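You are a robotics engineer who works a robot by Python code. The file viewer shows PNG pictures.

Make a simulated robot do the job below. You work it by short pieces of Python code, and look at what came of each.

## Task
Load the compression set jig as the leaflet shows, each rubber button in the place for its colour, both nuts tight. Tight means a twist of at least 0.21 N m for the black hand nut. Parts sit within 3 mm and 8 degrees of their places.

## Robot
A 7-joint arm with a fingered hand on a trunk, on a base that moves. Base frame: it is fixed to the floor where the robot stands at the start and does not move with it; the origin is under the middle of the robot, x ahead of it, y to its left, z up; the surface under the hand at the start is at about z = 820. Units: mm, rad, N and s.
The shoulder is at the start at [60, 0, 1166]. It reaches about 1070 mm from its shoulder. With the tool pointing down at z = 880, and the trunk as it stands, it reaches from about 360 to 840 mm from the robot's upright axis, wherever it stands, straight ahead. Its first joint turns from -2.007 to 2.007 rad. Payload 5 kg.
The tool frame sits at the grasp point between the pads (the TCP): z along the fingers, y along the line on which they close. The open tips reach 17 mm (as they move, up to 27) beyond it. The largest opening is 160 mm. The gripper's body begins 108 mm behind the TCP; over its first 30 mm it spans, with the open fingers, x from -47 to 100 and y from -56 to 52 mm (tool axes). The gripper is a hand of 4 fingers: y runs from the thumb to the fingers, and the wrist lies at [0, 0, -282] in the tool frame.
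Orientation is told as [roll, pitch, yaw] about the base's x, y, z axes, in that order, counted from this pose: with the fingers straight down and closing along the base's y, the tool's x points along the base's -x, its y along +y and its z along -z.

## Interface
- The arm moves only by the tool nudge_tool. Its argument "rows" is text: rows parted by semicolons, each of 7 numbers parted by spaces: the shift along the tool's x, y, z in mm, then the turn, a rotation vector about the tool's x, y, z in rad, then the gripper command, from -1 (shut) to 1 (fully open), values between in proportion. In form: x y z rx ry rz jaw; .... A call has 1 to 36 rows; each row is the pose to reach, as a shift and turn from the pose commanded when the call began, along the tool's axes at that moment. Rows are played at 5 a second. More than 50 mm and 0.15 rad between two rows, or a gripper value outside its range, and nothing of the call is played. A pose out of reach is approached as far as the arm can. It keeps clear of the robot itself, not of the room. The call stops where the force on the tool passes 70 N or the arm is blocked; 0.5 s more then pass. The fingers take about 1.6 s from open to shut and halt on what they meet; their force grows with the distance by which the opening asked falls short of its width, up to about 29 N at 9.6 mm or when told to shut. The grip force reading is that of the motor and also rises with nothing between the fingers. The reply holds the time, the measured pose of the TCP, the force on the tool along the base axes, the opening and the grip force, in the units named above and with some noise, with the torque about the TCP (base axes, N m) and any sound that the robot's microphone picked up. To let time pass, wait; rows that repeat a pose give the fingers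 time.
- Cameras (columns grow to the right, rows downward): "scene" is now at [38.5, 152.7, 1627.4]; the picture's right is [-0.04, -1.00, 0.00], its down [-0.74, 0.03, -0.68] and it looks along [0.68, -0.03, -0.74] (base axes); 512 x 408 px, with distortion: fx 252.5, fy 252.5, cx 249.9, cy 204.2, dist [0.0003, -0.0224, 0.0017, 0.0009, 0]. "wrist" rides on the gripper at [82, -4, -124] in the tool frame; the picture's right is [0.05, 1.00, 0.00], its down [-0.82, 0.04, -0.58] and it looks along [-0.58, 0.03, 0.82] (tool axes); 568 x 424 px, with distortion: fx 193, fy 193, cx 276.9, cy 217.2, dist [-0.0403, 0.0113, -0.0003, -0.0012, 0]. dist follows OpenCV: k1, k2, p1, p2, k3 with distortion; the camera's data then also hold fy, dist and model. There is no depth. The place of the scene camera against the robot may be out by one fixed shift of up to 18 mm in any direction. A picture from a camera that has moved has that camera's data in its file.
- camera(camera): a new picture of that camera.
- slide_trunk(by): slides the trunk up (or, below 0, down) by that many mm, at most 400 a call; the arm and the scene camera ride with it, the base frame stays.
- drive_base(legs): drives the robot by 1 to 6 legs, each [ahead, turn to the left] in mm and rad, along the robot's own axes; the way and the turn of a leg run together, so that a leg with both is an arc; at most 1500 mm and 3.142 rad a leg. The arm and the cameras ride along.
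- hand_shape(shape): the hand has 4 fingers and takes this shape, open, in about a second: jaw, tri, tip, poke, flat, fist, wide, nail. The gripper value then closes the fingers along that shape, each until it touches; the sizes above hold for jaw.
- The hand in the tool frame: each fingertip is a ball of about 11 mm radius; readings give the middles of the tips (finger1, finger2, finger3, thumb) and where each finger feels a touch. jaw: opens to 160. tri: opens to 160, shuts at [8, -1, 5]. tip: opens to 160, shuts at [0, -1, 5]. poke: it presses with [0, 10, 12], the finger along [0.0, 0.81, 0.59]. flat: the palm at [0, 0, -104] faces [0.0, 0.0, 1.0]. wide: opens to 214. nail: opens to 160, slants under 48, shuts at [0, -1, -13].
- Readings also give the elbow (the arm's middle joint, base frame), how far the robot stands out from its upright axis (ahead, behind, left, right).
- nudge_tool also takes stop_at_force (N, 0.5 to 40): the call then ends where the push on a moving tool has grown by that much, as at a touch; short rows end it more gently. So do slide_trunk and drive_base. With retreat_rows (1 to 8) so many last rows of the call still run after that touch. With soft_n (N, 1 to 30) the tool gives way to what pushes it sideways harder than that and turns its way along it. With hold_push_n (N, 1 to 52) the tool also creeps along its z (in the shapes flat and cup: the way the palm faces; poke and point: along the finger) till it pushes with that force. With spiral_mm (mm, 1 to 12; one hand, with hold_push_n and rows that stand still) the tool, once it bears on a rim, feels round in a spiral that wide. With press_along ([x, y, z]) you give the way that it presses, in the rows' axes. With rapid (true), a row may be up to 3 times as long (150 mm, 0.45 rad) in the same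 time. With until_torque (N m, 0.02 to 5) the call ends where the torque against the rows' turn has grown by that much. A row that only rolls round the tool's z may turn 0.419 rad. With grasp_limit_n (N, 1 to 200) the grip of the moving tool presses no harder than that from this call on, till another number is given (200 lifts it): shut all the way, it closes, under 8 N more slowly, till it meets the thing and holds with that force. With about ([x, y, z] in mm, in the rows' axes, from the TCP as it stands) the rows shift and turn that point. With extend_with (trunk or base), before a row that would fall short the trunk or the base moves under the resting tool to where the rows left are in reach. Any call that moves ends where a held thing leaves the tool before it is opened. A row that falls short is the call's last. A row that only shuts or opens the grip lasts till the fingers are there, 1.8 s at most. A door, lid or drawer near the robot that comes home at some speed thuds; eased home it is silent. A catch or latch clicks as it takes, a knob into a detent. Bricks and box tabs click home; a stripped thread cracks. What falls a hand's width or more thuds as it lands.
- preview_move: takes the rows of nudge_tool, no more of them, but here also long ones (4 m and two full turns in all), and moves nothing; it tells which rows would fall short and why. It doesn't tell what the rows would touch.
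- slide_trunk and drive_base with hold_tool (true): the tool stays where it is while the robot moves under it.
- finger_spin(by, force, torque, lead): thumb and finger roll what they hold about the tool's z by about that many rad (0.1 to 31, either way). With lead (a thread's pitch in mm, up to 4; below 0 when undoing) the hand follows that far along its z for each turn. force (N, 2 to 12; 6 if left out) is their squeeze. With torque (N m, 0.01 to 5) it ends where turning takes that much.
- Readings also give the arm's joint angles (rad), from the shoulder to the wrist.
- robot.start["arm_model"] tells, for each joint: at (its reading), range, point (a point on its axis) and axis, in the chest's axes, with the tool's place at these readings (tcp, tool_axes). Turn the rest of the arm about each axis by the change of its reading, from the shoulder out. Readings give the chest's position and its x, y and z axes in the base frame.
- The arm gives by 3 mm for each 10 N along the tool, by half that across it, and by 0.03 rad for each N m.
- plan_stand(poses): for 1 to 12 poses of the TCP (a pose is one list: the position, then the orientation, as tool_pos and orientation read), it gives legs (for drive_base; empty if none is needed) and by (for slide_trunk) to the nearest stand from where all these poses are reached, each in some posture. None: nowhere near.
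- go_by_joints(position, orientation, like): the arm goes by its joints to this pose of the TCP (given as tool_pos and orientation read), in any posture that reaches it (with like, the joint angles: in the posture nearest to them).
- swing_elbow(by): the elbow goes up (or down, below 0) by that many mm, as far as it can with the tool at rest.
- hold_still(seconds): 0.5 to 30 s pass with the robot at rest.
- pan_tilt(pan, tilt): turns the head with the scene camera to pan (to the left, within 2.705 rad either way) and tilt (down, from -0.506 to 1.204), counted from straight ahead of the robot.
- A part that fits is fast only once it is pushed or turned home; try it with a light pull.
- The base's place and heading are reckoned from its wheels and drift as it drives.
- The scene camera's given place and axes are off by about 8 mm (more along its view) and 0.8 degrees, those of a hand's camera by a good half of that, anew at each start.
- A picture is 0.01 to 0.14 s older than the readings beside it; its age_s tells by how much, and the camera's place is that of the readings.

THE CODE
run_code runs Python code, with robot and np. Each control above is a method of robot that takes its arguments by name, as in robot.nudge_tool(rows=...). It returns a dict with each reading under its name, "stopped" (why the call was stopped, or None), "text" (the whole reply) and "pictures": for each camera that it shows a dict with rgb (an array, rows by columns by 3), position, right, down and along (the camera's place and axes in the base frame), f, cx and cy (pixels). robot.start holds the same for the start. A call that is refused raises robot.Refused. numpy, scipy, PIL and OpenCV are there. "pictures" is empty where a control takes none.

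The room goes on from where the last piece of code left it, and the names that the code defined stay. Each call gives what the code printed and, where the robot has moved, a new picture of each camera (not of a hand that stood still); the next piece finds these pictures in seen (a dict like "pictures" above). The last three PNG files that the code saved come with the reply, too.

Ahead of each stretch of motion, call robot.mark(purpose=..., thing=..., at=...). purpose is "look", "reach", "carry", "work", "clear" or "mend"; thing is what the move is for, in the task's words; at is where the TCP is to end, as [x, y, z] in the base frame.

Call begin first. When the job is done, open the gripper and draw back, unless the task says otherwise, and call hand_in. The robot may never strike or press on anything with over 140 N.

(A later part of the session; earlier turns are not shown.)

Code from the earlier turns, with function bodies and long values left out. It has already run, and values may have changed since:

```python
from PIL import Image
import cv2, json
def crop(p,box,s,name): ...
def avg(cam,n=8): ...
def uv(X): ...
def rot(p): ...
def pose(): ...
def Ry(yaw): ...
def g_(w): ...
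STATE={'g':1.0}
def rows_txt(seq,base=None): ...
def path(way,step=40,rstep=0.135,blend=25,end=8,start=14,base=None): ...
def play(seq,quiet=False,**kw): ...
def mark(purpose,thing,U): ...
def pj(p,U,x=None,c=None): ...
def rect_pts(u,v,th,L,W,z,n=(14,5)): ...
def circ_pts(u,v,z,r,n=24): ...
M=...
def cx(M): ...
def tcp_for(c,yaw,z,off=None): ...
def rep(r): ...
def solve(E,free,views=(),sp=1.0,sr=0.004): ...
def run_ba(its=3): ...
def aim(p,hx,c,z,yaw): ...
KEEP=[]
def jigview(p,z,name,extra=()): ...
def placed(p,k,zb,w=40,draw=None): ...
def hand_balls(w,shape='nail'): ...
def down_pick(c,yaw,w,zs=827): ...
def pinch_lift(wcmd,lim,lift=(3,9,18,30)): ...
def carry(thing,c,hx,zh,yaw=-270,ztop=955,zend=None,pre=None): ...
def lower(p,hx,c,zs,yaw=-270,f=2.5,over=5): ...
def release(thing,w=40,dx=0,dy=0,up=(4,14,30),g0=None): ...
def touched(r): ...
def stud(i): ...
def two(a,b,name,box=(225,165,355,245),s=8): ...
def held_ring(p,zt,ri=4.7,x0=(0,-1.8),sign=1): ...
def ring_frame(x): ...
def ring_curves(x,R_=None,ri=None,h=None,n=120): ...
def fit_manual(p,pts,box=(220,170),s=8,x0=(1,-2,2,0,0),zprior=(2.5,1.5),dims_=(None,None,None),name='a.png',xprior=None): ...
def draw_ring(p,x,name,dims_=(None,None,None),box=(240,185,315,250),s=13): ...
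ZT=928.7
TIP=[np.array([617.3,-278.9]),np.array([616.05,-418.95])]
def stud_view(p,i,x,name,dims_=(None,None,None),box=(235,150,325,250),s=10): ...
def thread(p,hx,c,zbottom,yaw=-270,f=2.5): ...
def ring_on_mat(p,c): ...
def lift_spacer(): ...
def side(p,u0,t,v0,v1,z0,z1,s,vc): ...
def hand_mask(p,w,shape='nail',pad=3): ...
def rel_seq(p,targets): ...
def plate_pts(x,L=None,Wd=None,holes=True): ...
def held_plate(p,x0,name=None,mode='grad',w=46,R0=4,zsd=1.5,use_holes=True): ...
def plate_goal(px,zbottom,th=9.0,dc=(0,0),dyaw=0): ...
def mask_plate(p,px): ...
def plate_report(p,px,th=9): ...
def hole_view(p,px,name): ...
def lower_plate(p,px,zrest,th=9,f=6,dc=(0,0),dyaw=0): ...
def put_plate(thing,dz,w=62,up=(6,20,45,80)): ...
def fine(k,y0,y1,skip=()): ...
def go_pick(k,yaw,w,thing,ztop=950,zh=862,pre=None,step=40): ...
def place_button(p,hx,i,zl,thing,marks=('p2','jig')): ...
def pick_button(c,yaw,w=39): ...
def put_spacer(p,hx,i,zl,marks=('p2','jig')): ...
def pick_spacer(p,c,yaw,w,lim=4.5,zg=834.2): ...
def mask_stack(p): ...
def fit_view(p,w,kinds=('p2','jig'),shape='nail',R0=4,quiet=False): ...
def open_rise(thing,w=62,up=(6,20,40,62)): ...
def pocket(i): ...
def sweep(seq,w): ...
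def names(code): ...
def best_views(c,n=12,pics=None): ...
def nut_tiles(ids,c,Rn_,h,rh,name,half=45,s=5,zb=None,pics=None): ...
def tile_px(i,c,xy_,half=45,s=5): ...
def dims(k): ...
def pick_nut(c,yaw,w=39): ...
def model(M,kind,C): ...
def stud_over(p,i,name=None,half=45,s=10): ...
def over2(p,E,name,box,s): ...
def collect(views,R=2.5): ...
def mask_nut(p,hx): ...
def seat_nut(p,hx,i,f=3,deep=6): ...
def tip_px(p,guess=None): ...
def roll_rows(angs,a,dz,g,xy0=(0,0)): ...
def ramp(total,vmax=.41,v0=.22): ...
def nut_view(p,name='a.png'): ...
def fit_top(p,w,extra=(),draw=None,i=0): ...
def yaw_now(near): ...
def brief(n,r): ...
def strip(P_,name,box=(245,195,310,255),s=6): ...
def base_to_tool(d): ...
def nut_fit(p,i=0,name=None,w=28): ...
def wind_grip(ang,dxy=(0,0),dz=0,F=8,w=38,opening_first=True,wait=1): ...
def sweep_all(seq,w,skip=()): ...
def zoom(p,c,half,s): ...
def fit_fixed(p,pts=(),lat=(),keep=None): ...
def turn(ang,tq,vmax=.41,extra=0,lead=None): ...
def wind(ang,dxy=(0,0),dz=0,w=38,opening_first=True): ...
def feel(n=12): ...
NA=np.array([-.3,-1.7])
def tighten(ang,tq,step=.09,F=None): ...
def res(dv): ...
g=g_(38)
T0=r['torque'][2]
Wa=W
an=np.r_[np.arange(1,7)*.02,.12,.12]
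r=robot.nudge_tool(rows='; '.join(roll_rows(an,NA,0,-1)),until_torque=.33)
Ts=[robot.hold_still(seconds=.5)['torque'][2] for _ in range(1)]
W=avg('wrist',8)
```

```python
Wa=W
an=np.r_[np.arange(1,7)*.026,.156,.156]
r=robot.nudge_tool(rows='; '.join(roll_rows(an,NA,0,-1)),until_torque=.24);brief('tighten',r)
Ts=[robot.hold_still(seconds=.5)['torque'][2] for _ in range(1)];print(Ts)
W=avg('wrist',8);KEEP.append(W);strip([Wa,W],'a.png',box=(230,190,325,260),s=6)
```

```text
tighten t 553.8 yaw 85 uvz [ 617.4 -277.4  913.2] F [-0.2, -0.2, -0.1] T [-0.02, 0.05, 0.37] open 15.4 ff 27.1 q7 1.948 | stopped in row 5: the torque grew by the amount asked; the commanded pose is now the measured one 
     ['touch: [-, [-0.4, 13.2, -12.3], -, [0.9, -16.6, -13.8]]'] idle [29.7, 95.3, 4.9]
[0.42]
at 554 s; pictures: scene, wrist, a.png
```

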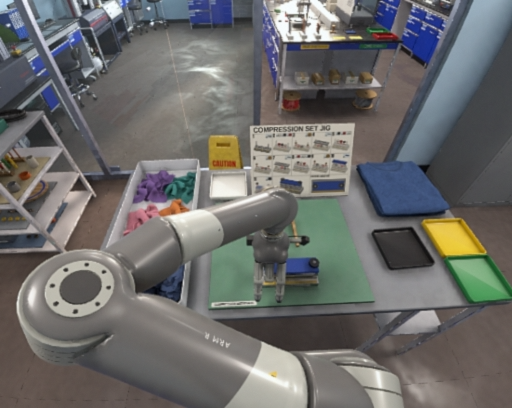

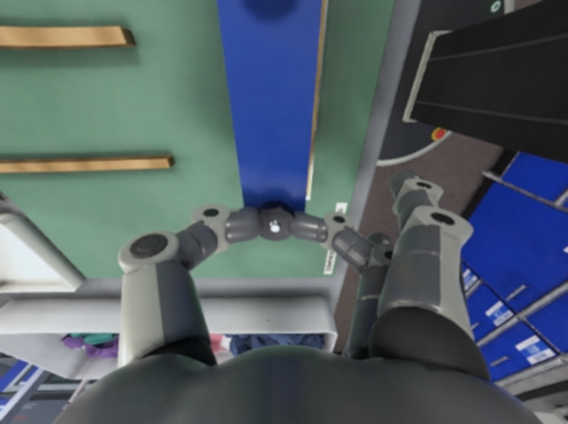

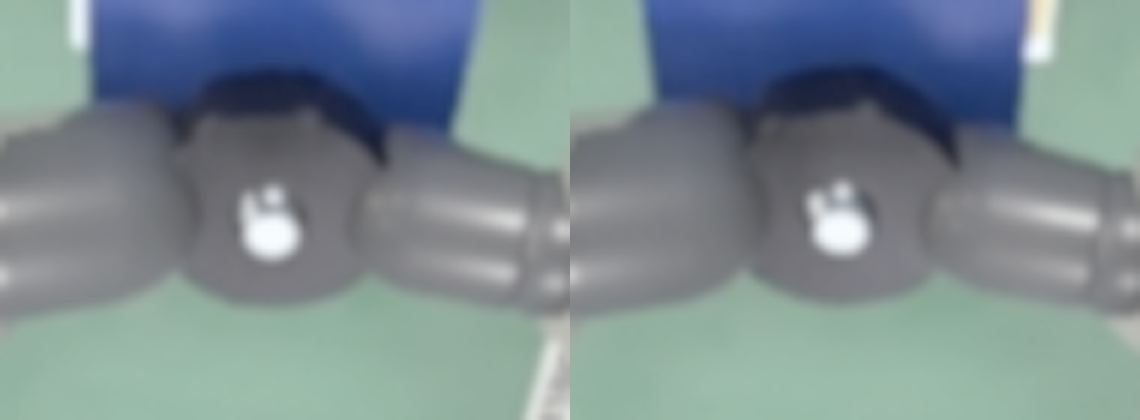

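```python
P,R=pose();U=uv(P);mark('clear','black hand nut',(U[0],U[1],940))
g=g_(38)
r=rep(robot.nudge_tool(rows='; '.join('0 0 %.1f 0 0 %.3f %.4f'%(-z,a_,g) for z,a_ in((0,-.02),(4,-.02),(14,-.02),(27,-.02)))));STATE['g']=g
Y1=-225;t=tcp_for(TIP[1],Y1,932,(-.8,-1.7,0));mark('reach','black hand nut',(t[0],t[1],912))
P,R=pose();U=uv(P)
seq=path([((U[0],U[1]-15,943),Ry(-270),38),((t[0],t[1],943),Ry(Y1),38),(t,Ry(Y1),38)],blend=10,start=12);print(sweep(seq,38))
r=play(seq);W=avg('wrist',8);KEEP.append(W)
Pu,a=fit_top(W,38,i=1,draw='b.png');stud_view(W,1,None,'a.png');print(pj(W,[[*TIP[1],ZT],[*TIP[0],ZT]]))
```

```text
t 555.5 stopped None F [-0.8, -0.3, 1.1] T [0.01, 0.02, 0.02] open 36.7 ff 0.0
  tips [[30.0, 117.0, -7.6], [0.3, 30.1, -13.0], [-30.3, 117.4, -7.9], [0.4, -32.7, -14.3]]
TCP uvz [ 617.83 -277.69  938.87] rpy deg [-0.02 -0.56 85.52]
15.690028256775424
rows 9 t 557.8 stopped None F [-0.6, 0.4, 0.6] T [-0.01, -0.01, 0.02] open 37.7 ff 0.0
  tips [[30.2, 123.3, -14.7], [0.8, 29.3, -11.9], [-30.0, 122.8, -13.2], [0.3, -31.8, -13.6]] q [-0.99, 0.763, -1.353, 2.354, 0.749, 1.056, 0.979]
  > joints allow a turn about the tool's z of: [2.967, -5.76]
TCP uvz [ 614.45 -420.91  932.98] rpy deg [ -0.05   0.27 135.03]
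view [0.15 0.66 3.45] [-0.77  0.17  0.06] [('top1', 19, 0.22), ('top2', 21, 0.32), ('jig', 14, 0.51), ('pblue', 10, 0.37)]
TCP [ 614.61 -420.25  936.43] stud tip in tool [-0.13 -2.02  7.71] px [275.29 211.01]
[[275.29 211.01]
 [181.   281.79]]
at 558 s; pictures: scene, wrist, b.png, a.png
```

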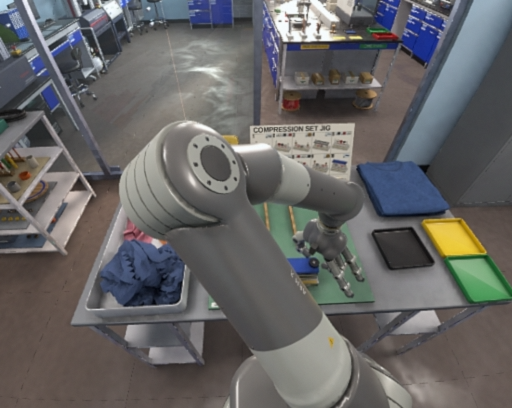

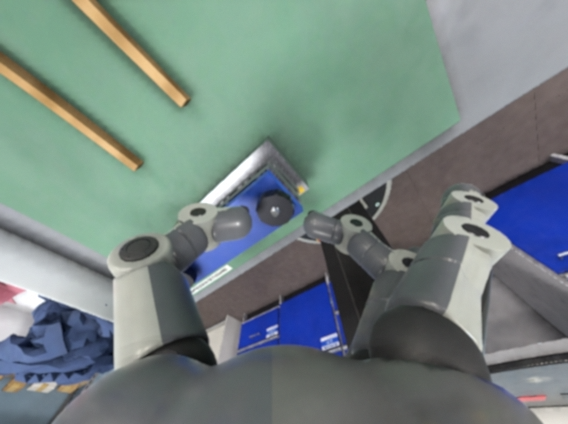

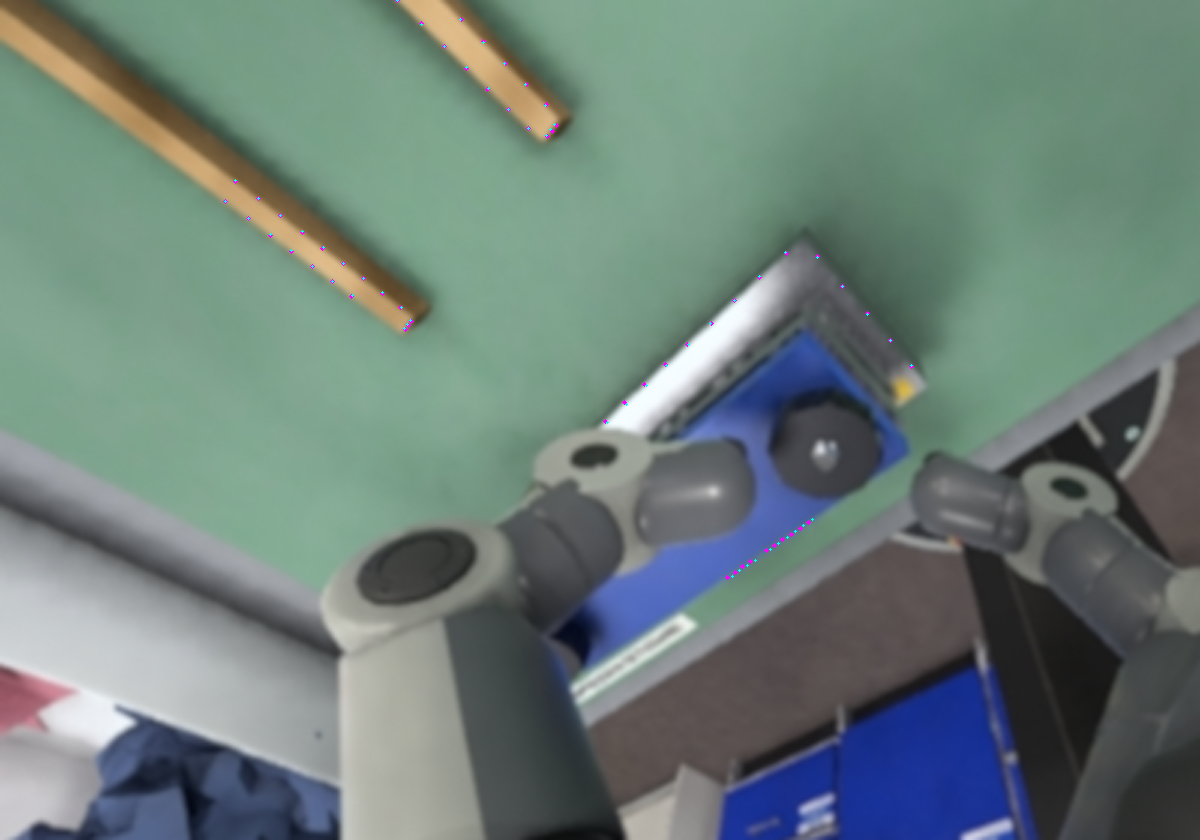

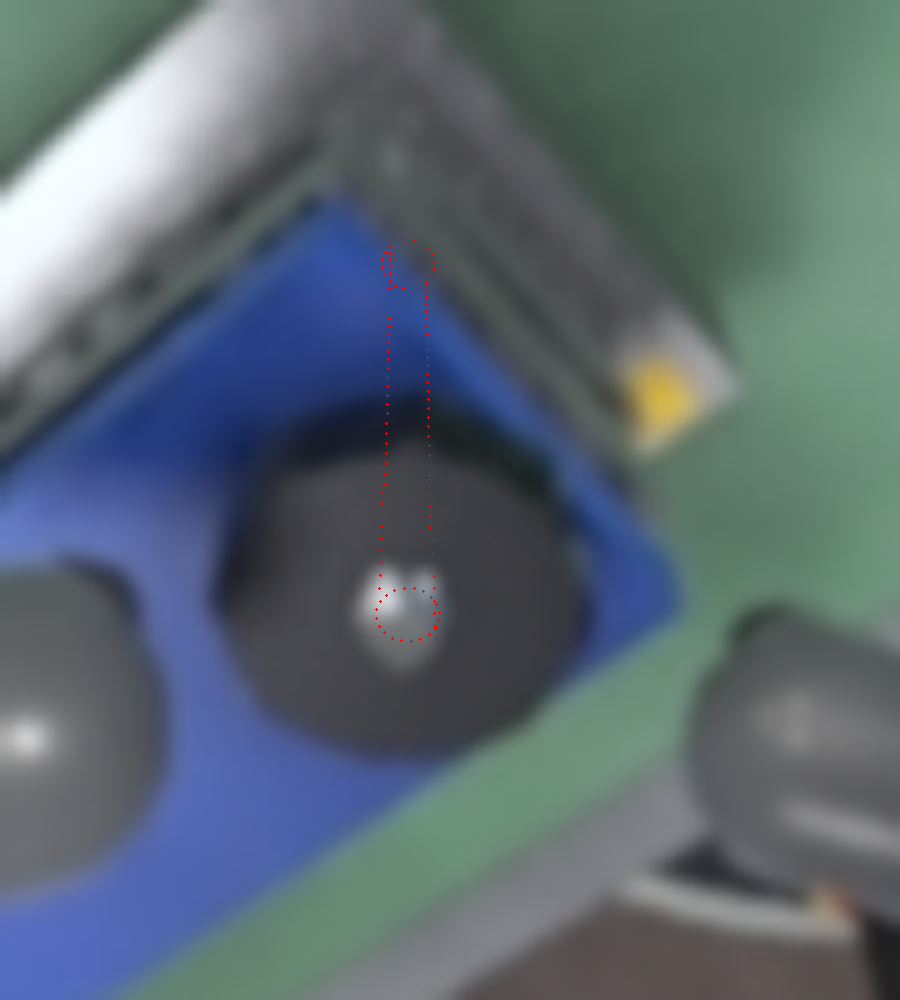

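```python
D=20.8;an=np.array([-.1,-.22,-.33,-.385,-.385,-.385]);fr=np.minimum(1,an/-.22)
rows=roll_rows(an,NA,np.array([3,8,13,D-3.5,D-1.5,D]),g_(38),np.outer(fr,[-.6,-.4]))
r=robot.nudge_tool(rows='; '.join(rows),stop_at_force=3);brief('down',r)
W=avg('wrist',8);KEEP.append(W);nut_view(W)
```

```text
down t 559.3 yaw 157 uvz [ 617.2 -422.2  911.7] F [-0.3, 0.8, 3.2] T [0.14, 0.03, 0.03] open 37.8 ff 0.1 q7 0.658 | None 
     [] idle [30.2, 123.3, -14.7]
tip px [274.88 225.47]
at 559 s; pictures: scene, wrist, a.png
```

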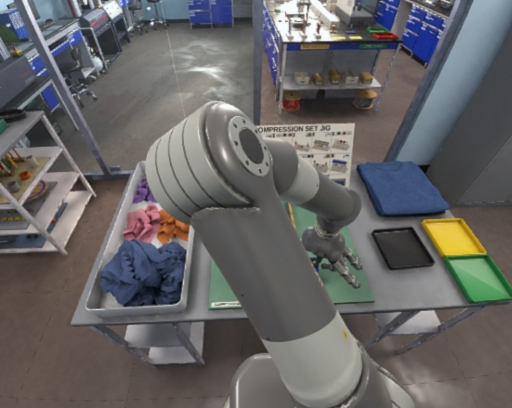

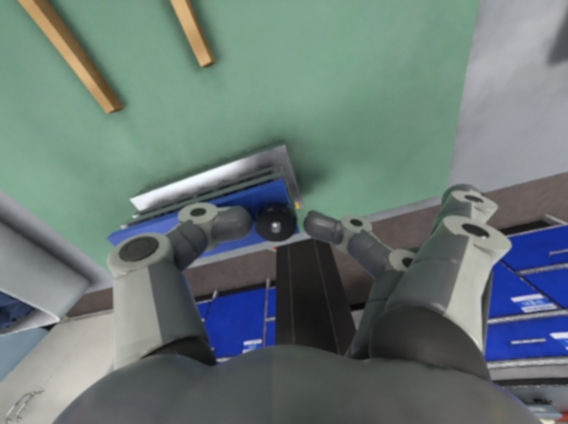

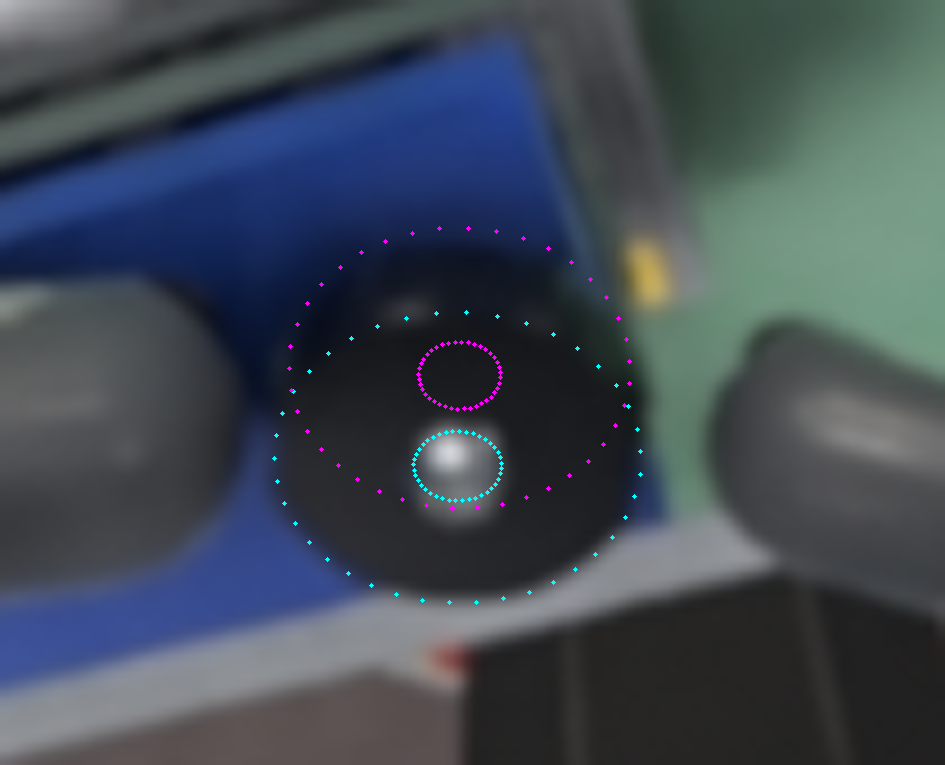

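```python
mark('work','black hand nut',(*TIP[1],912))
r=robot.nudge_tool(rows='0 0 -1.3 0 0 0 %.4f; 0 0 -1.3 0 0 0 -1; 0 0 -1.3 0 0 0 -1; 0 0 -1.3 0 0 0 -1'%g_(38),grasp_limit_n=27);STATE['g']=-1;brief('grip',r)
Wa=avg('wrist',6);KEEP.append(Wa);T0=r['torque'][2]
if np.linalg.norm(r['ft_force'])<5:
    r=tighten(np.radians(80),round(float(np.clip(0.40-T0,.3,.44)),2),step=.045)
    print(robot.hold_still(seconds=.5)['torque'])
W=avg('wrist',8);KEEP.append(W);strip([Wa,W],'a.png',box=(230,190,325,260),s=6)
```

```text
grip t 561.4 yaw 157 uvz [ 616.2 -421.9  913. ] F [-2.3, 2.2, 0.3] T [-0.02, -0.02, -0.01] open 22.8 ff 27.0 q7 0.661 | None 
     ['touch: [-, [-0.7, 13.0, -11.2], -, [0.1, -15.8, -13.8]]'] idle [30.4, 98.7, 2.9]
tighten t 564.0 yaw 145 uvz [ 616.2 -421.5  913. ] F [0.3, 1.1, 0.9] T [-0.01, -0.03, 0.35] open 22.1 ff 26.6 q7 0.827 | stopped in row 6: the torque grew by the amount asked; the commanded pose is now the measured one 
     ['touch: [-, [-0.9, 14.2, -11.6], -, [1.0, -17.7, -14.1]]'] idle [30.4, 98.7, 2.9]
[-0.01, -0.04, 0.33]
at 565 s; pictures: scene, wrist, a.png
```

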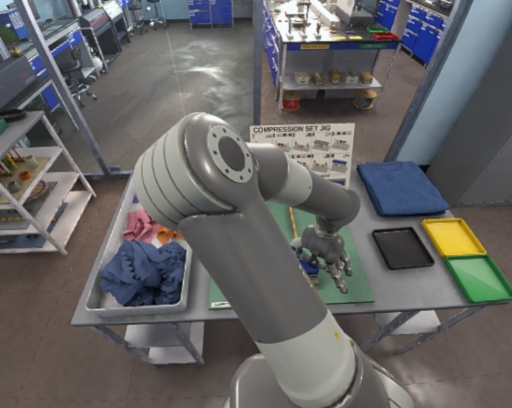

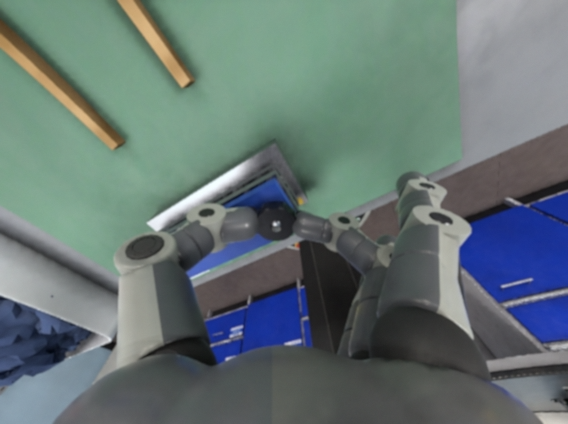

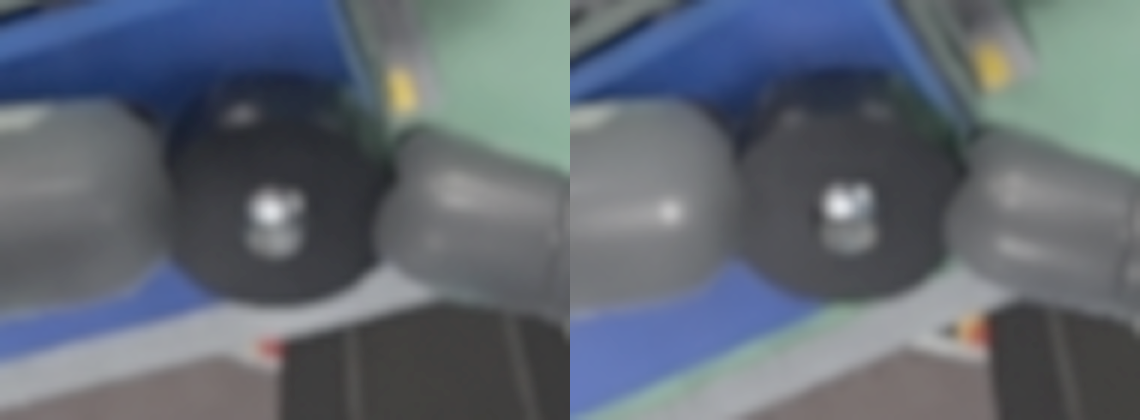

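```python
P,R=pose();U=uv(P);mark('clear','black hand nut',(810,-349,915))
g=g_(38)
r=rep(robot.nudge_tool(rows='; '.join('0 0 %.1f 0 0 %.3f %.4f'%(-z,a_,g) for z,a_ in((0,-.02),(4,-.02),(14,-.02),(28,-.02)))));STATE['g']=g
P,R=pose();U=uv(P)
seq=path([((U[0]+15,U[1]+5,960),Ry(-210),44),((740,-370,960),Ry(-190),110),((810,-349,912),Ry(-180),150)],blend=20,start=12,step=32)
tx=robot.preview_move(rows=rows_txt(seq))['text'];print(tx);assert tx.startswith('every')
r=play(seq);W=avg('wrist',16);KEEP.append(W)
im=rot(W);a_=pj(W,[641,-349,880])[0];print(a_)
x0,y0=int(a_[0])-95,int(a_[1])-45
t_=cv2.resize(np.ascontiguousarray(W['rgb'][y0:y0+90,x0:x0+190][::-1,::-1]),None,fx=7,fy=7,interpolation=cv2.INTER_CUBIC)
Image.fromarray((255*(t_/255.)**.55).astype(np.uint8)).save('a.png')
```

```text
t 566.4 stopped None F [0.6, -0.8, 0.3] T [0.02, -0.02, -0.02] open 37.7 ff 0.0
  tips [[29.4, 123.7, -15.5], [-0.2, 30.0, -11.6], [-30.7, 124.0, -15.3], [0.3, -31.6, -13.8]]
TCP uvz [ 615.06 -420.62  939.67] rpy deg [  0.42   0.17 145.93]
every row is in reach
fingertips at the last pose, as now bent (base frame): [[966.0, 2.0, 928.0], [894.0, 69.0, 924.0], [914.0, -28.0, 928.0], [863.0, 123.0, 927.0]]
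rows 9 t 568.7 stopped None F [-0.1, -0.1, -0.7] T [0.0, -0.02, -0.01] open 128.1 ff 0.1
  tips [[29.4, 123.7, -15.5], [-0.4, 81.6, 7.3], [-30.7, 124.0, -15.3], [-0.1, -79.9, 5.9]] q [-0.726, 0.913, -0.983, 1.751, 0.578, 1.169, 0.628]
  > joints allow a turn about the tool's z of: [3.142, -4.887]
TCP uvz [ 810.89 -349.73  912.47] rpy deg [  0.32   0.09 179.95]
[270.83 300.03]
at 569 s; pictures: scene, wrist, a.png
```

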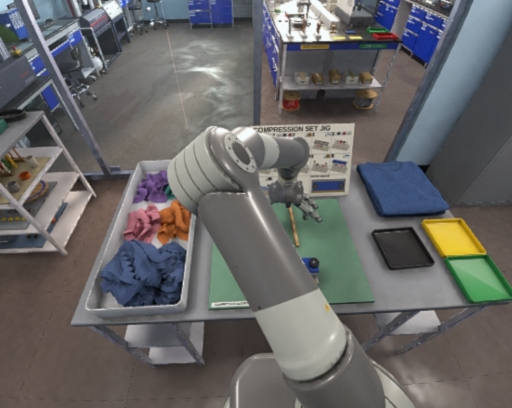

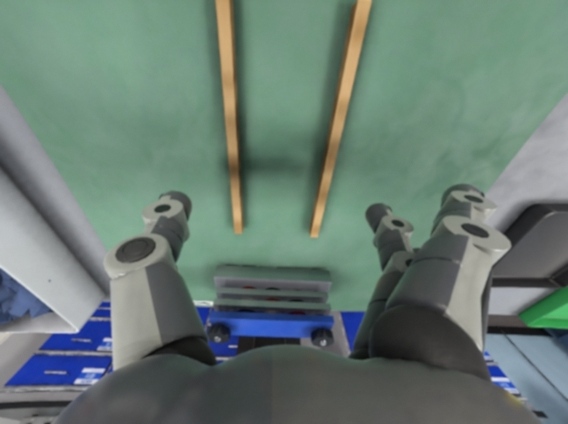

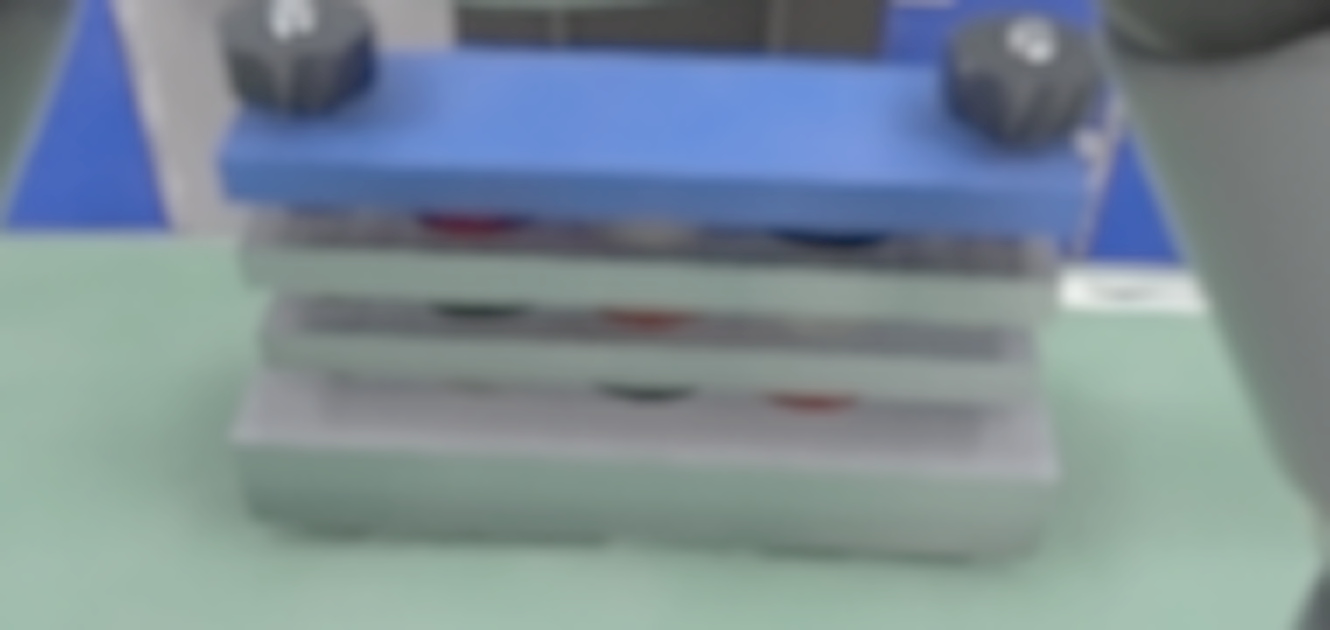

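```python
W=avg('wrist',20);KEEP.append(W)
E=fit_view(W,150,('top1','top2'),shape='jaw')
s=7;t_=cv2.resize(np.ascontiguousarray(W['rgb'][y0:y0+100,x0:x0+190]),None,fx=s,fy=s,interpolation=cv2.INTER_CUBIC);t_=(255*(t_/255.)**.55).astype(np.uint8)
def dots(X,col):
    for b_ in pj(W,X): cv2.circle(t_,(int((b_[0]-x0+.5)*s),int((b_[1]-y0+.5)*s)),2,col,-1)
for z in(854.6,873,891.3):
    for i in range(3):
        X,N,T=circ_pts(*pocket(i),z,14.1,24);dots(X[N[:,0]>.6],(255,255,0))
X,N,T=rect_pts(M['ju'],M['jv'],M['jt'],M['Lj'],M['Wj'],M['zj']);dots(X[N[:,0]>.5],(255,0,255))
for z in(873,891.3,911): 
    X,N,T=rect_pts(M['blu'],M['blv'],M['blt'],M['Lp'],M['Wp'],z);dots(X[N[:,0]>.5],(0,255,255))
for j in(0,1): dots(circ_pts(*TIP[j],ZT,2.8,8)[0],(255,0,0))
Image.fromarray(t_[::-1,::-1]).save('a.png')
S=avg('scene',12);crop(S,(60,110,512,330),3,'b.png')
```

```text
view [-0.93  1.41  0.2 ] [ 0.1   0.08 -0.02] [('top1', 17, 0.17), ('top2', 21, 0.11)]
at 569 s; pictures: a.png, b.png
```

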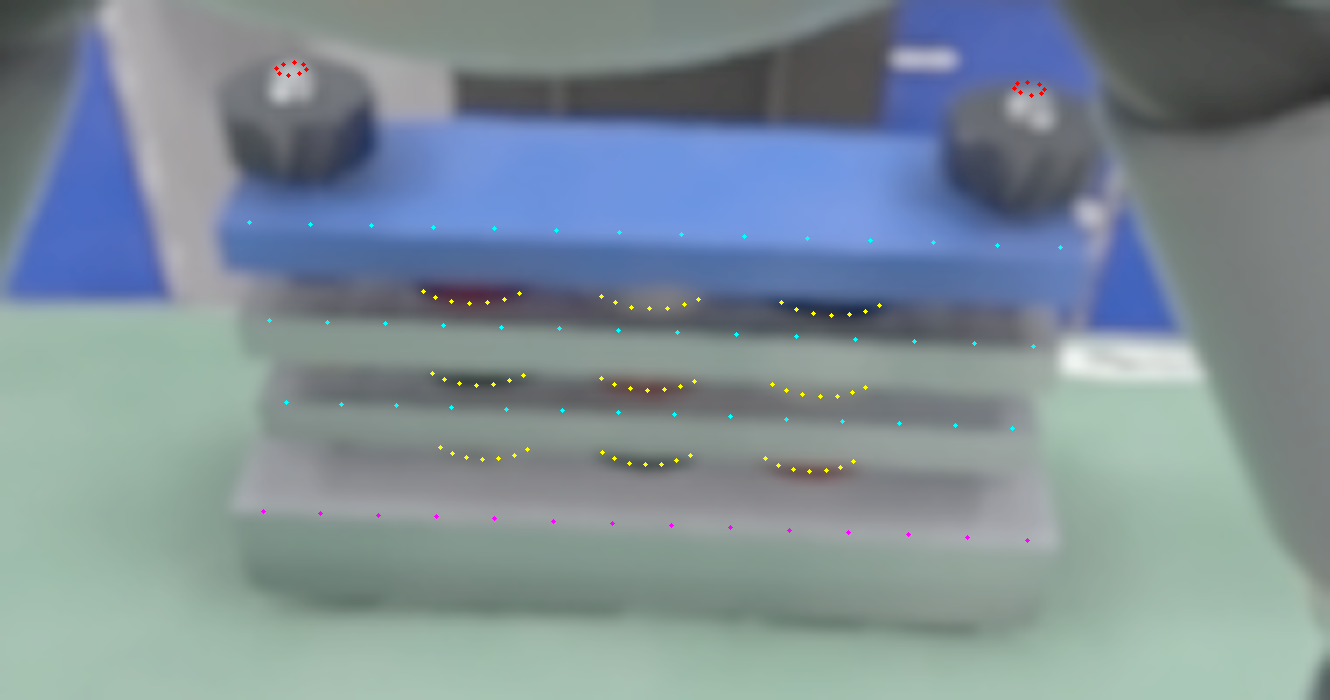

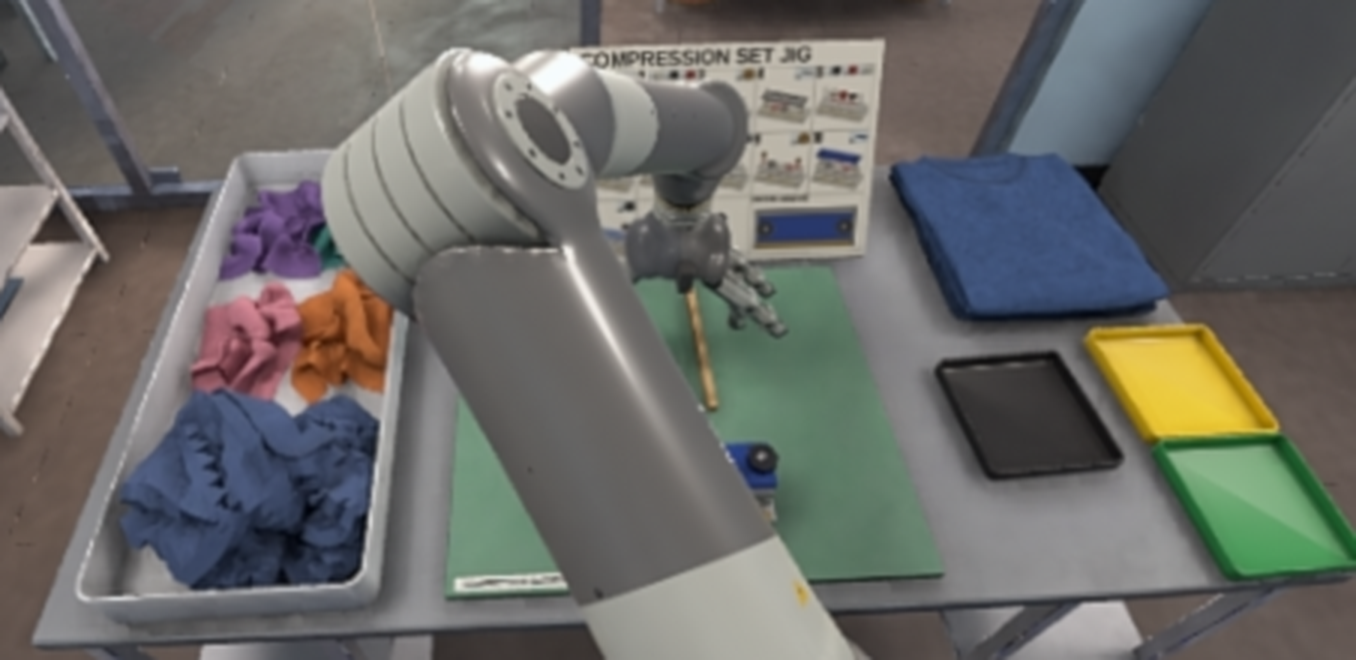

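Request:
hand_in()

```text
Handed in.
```

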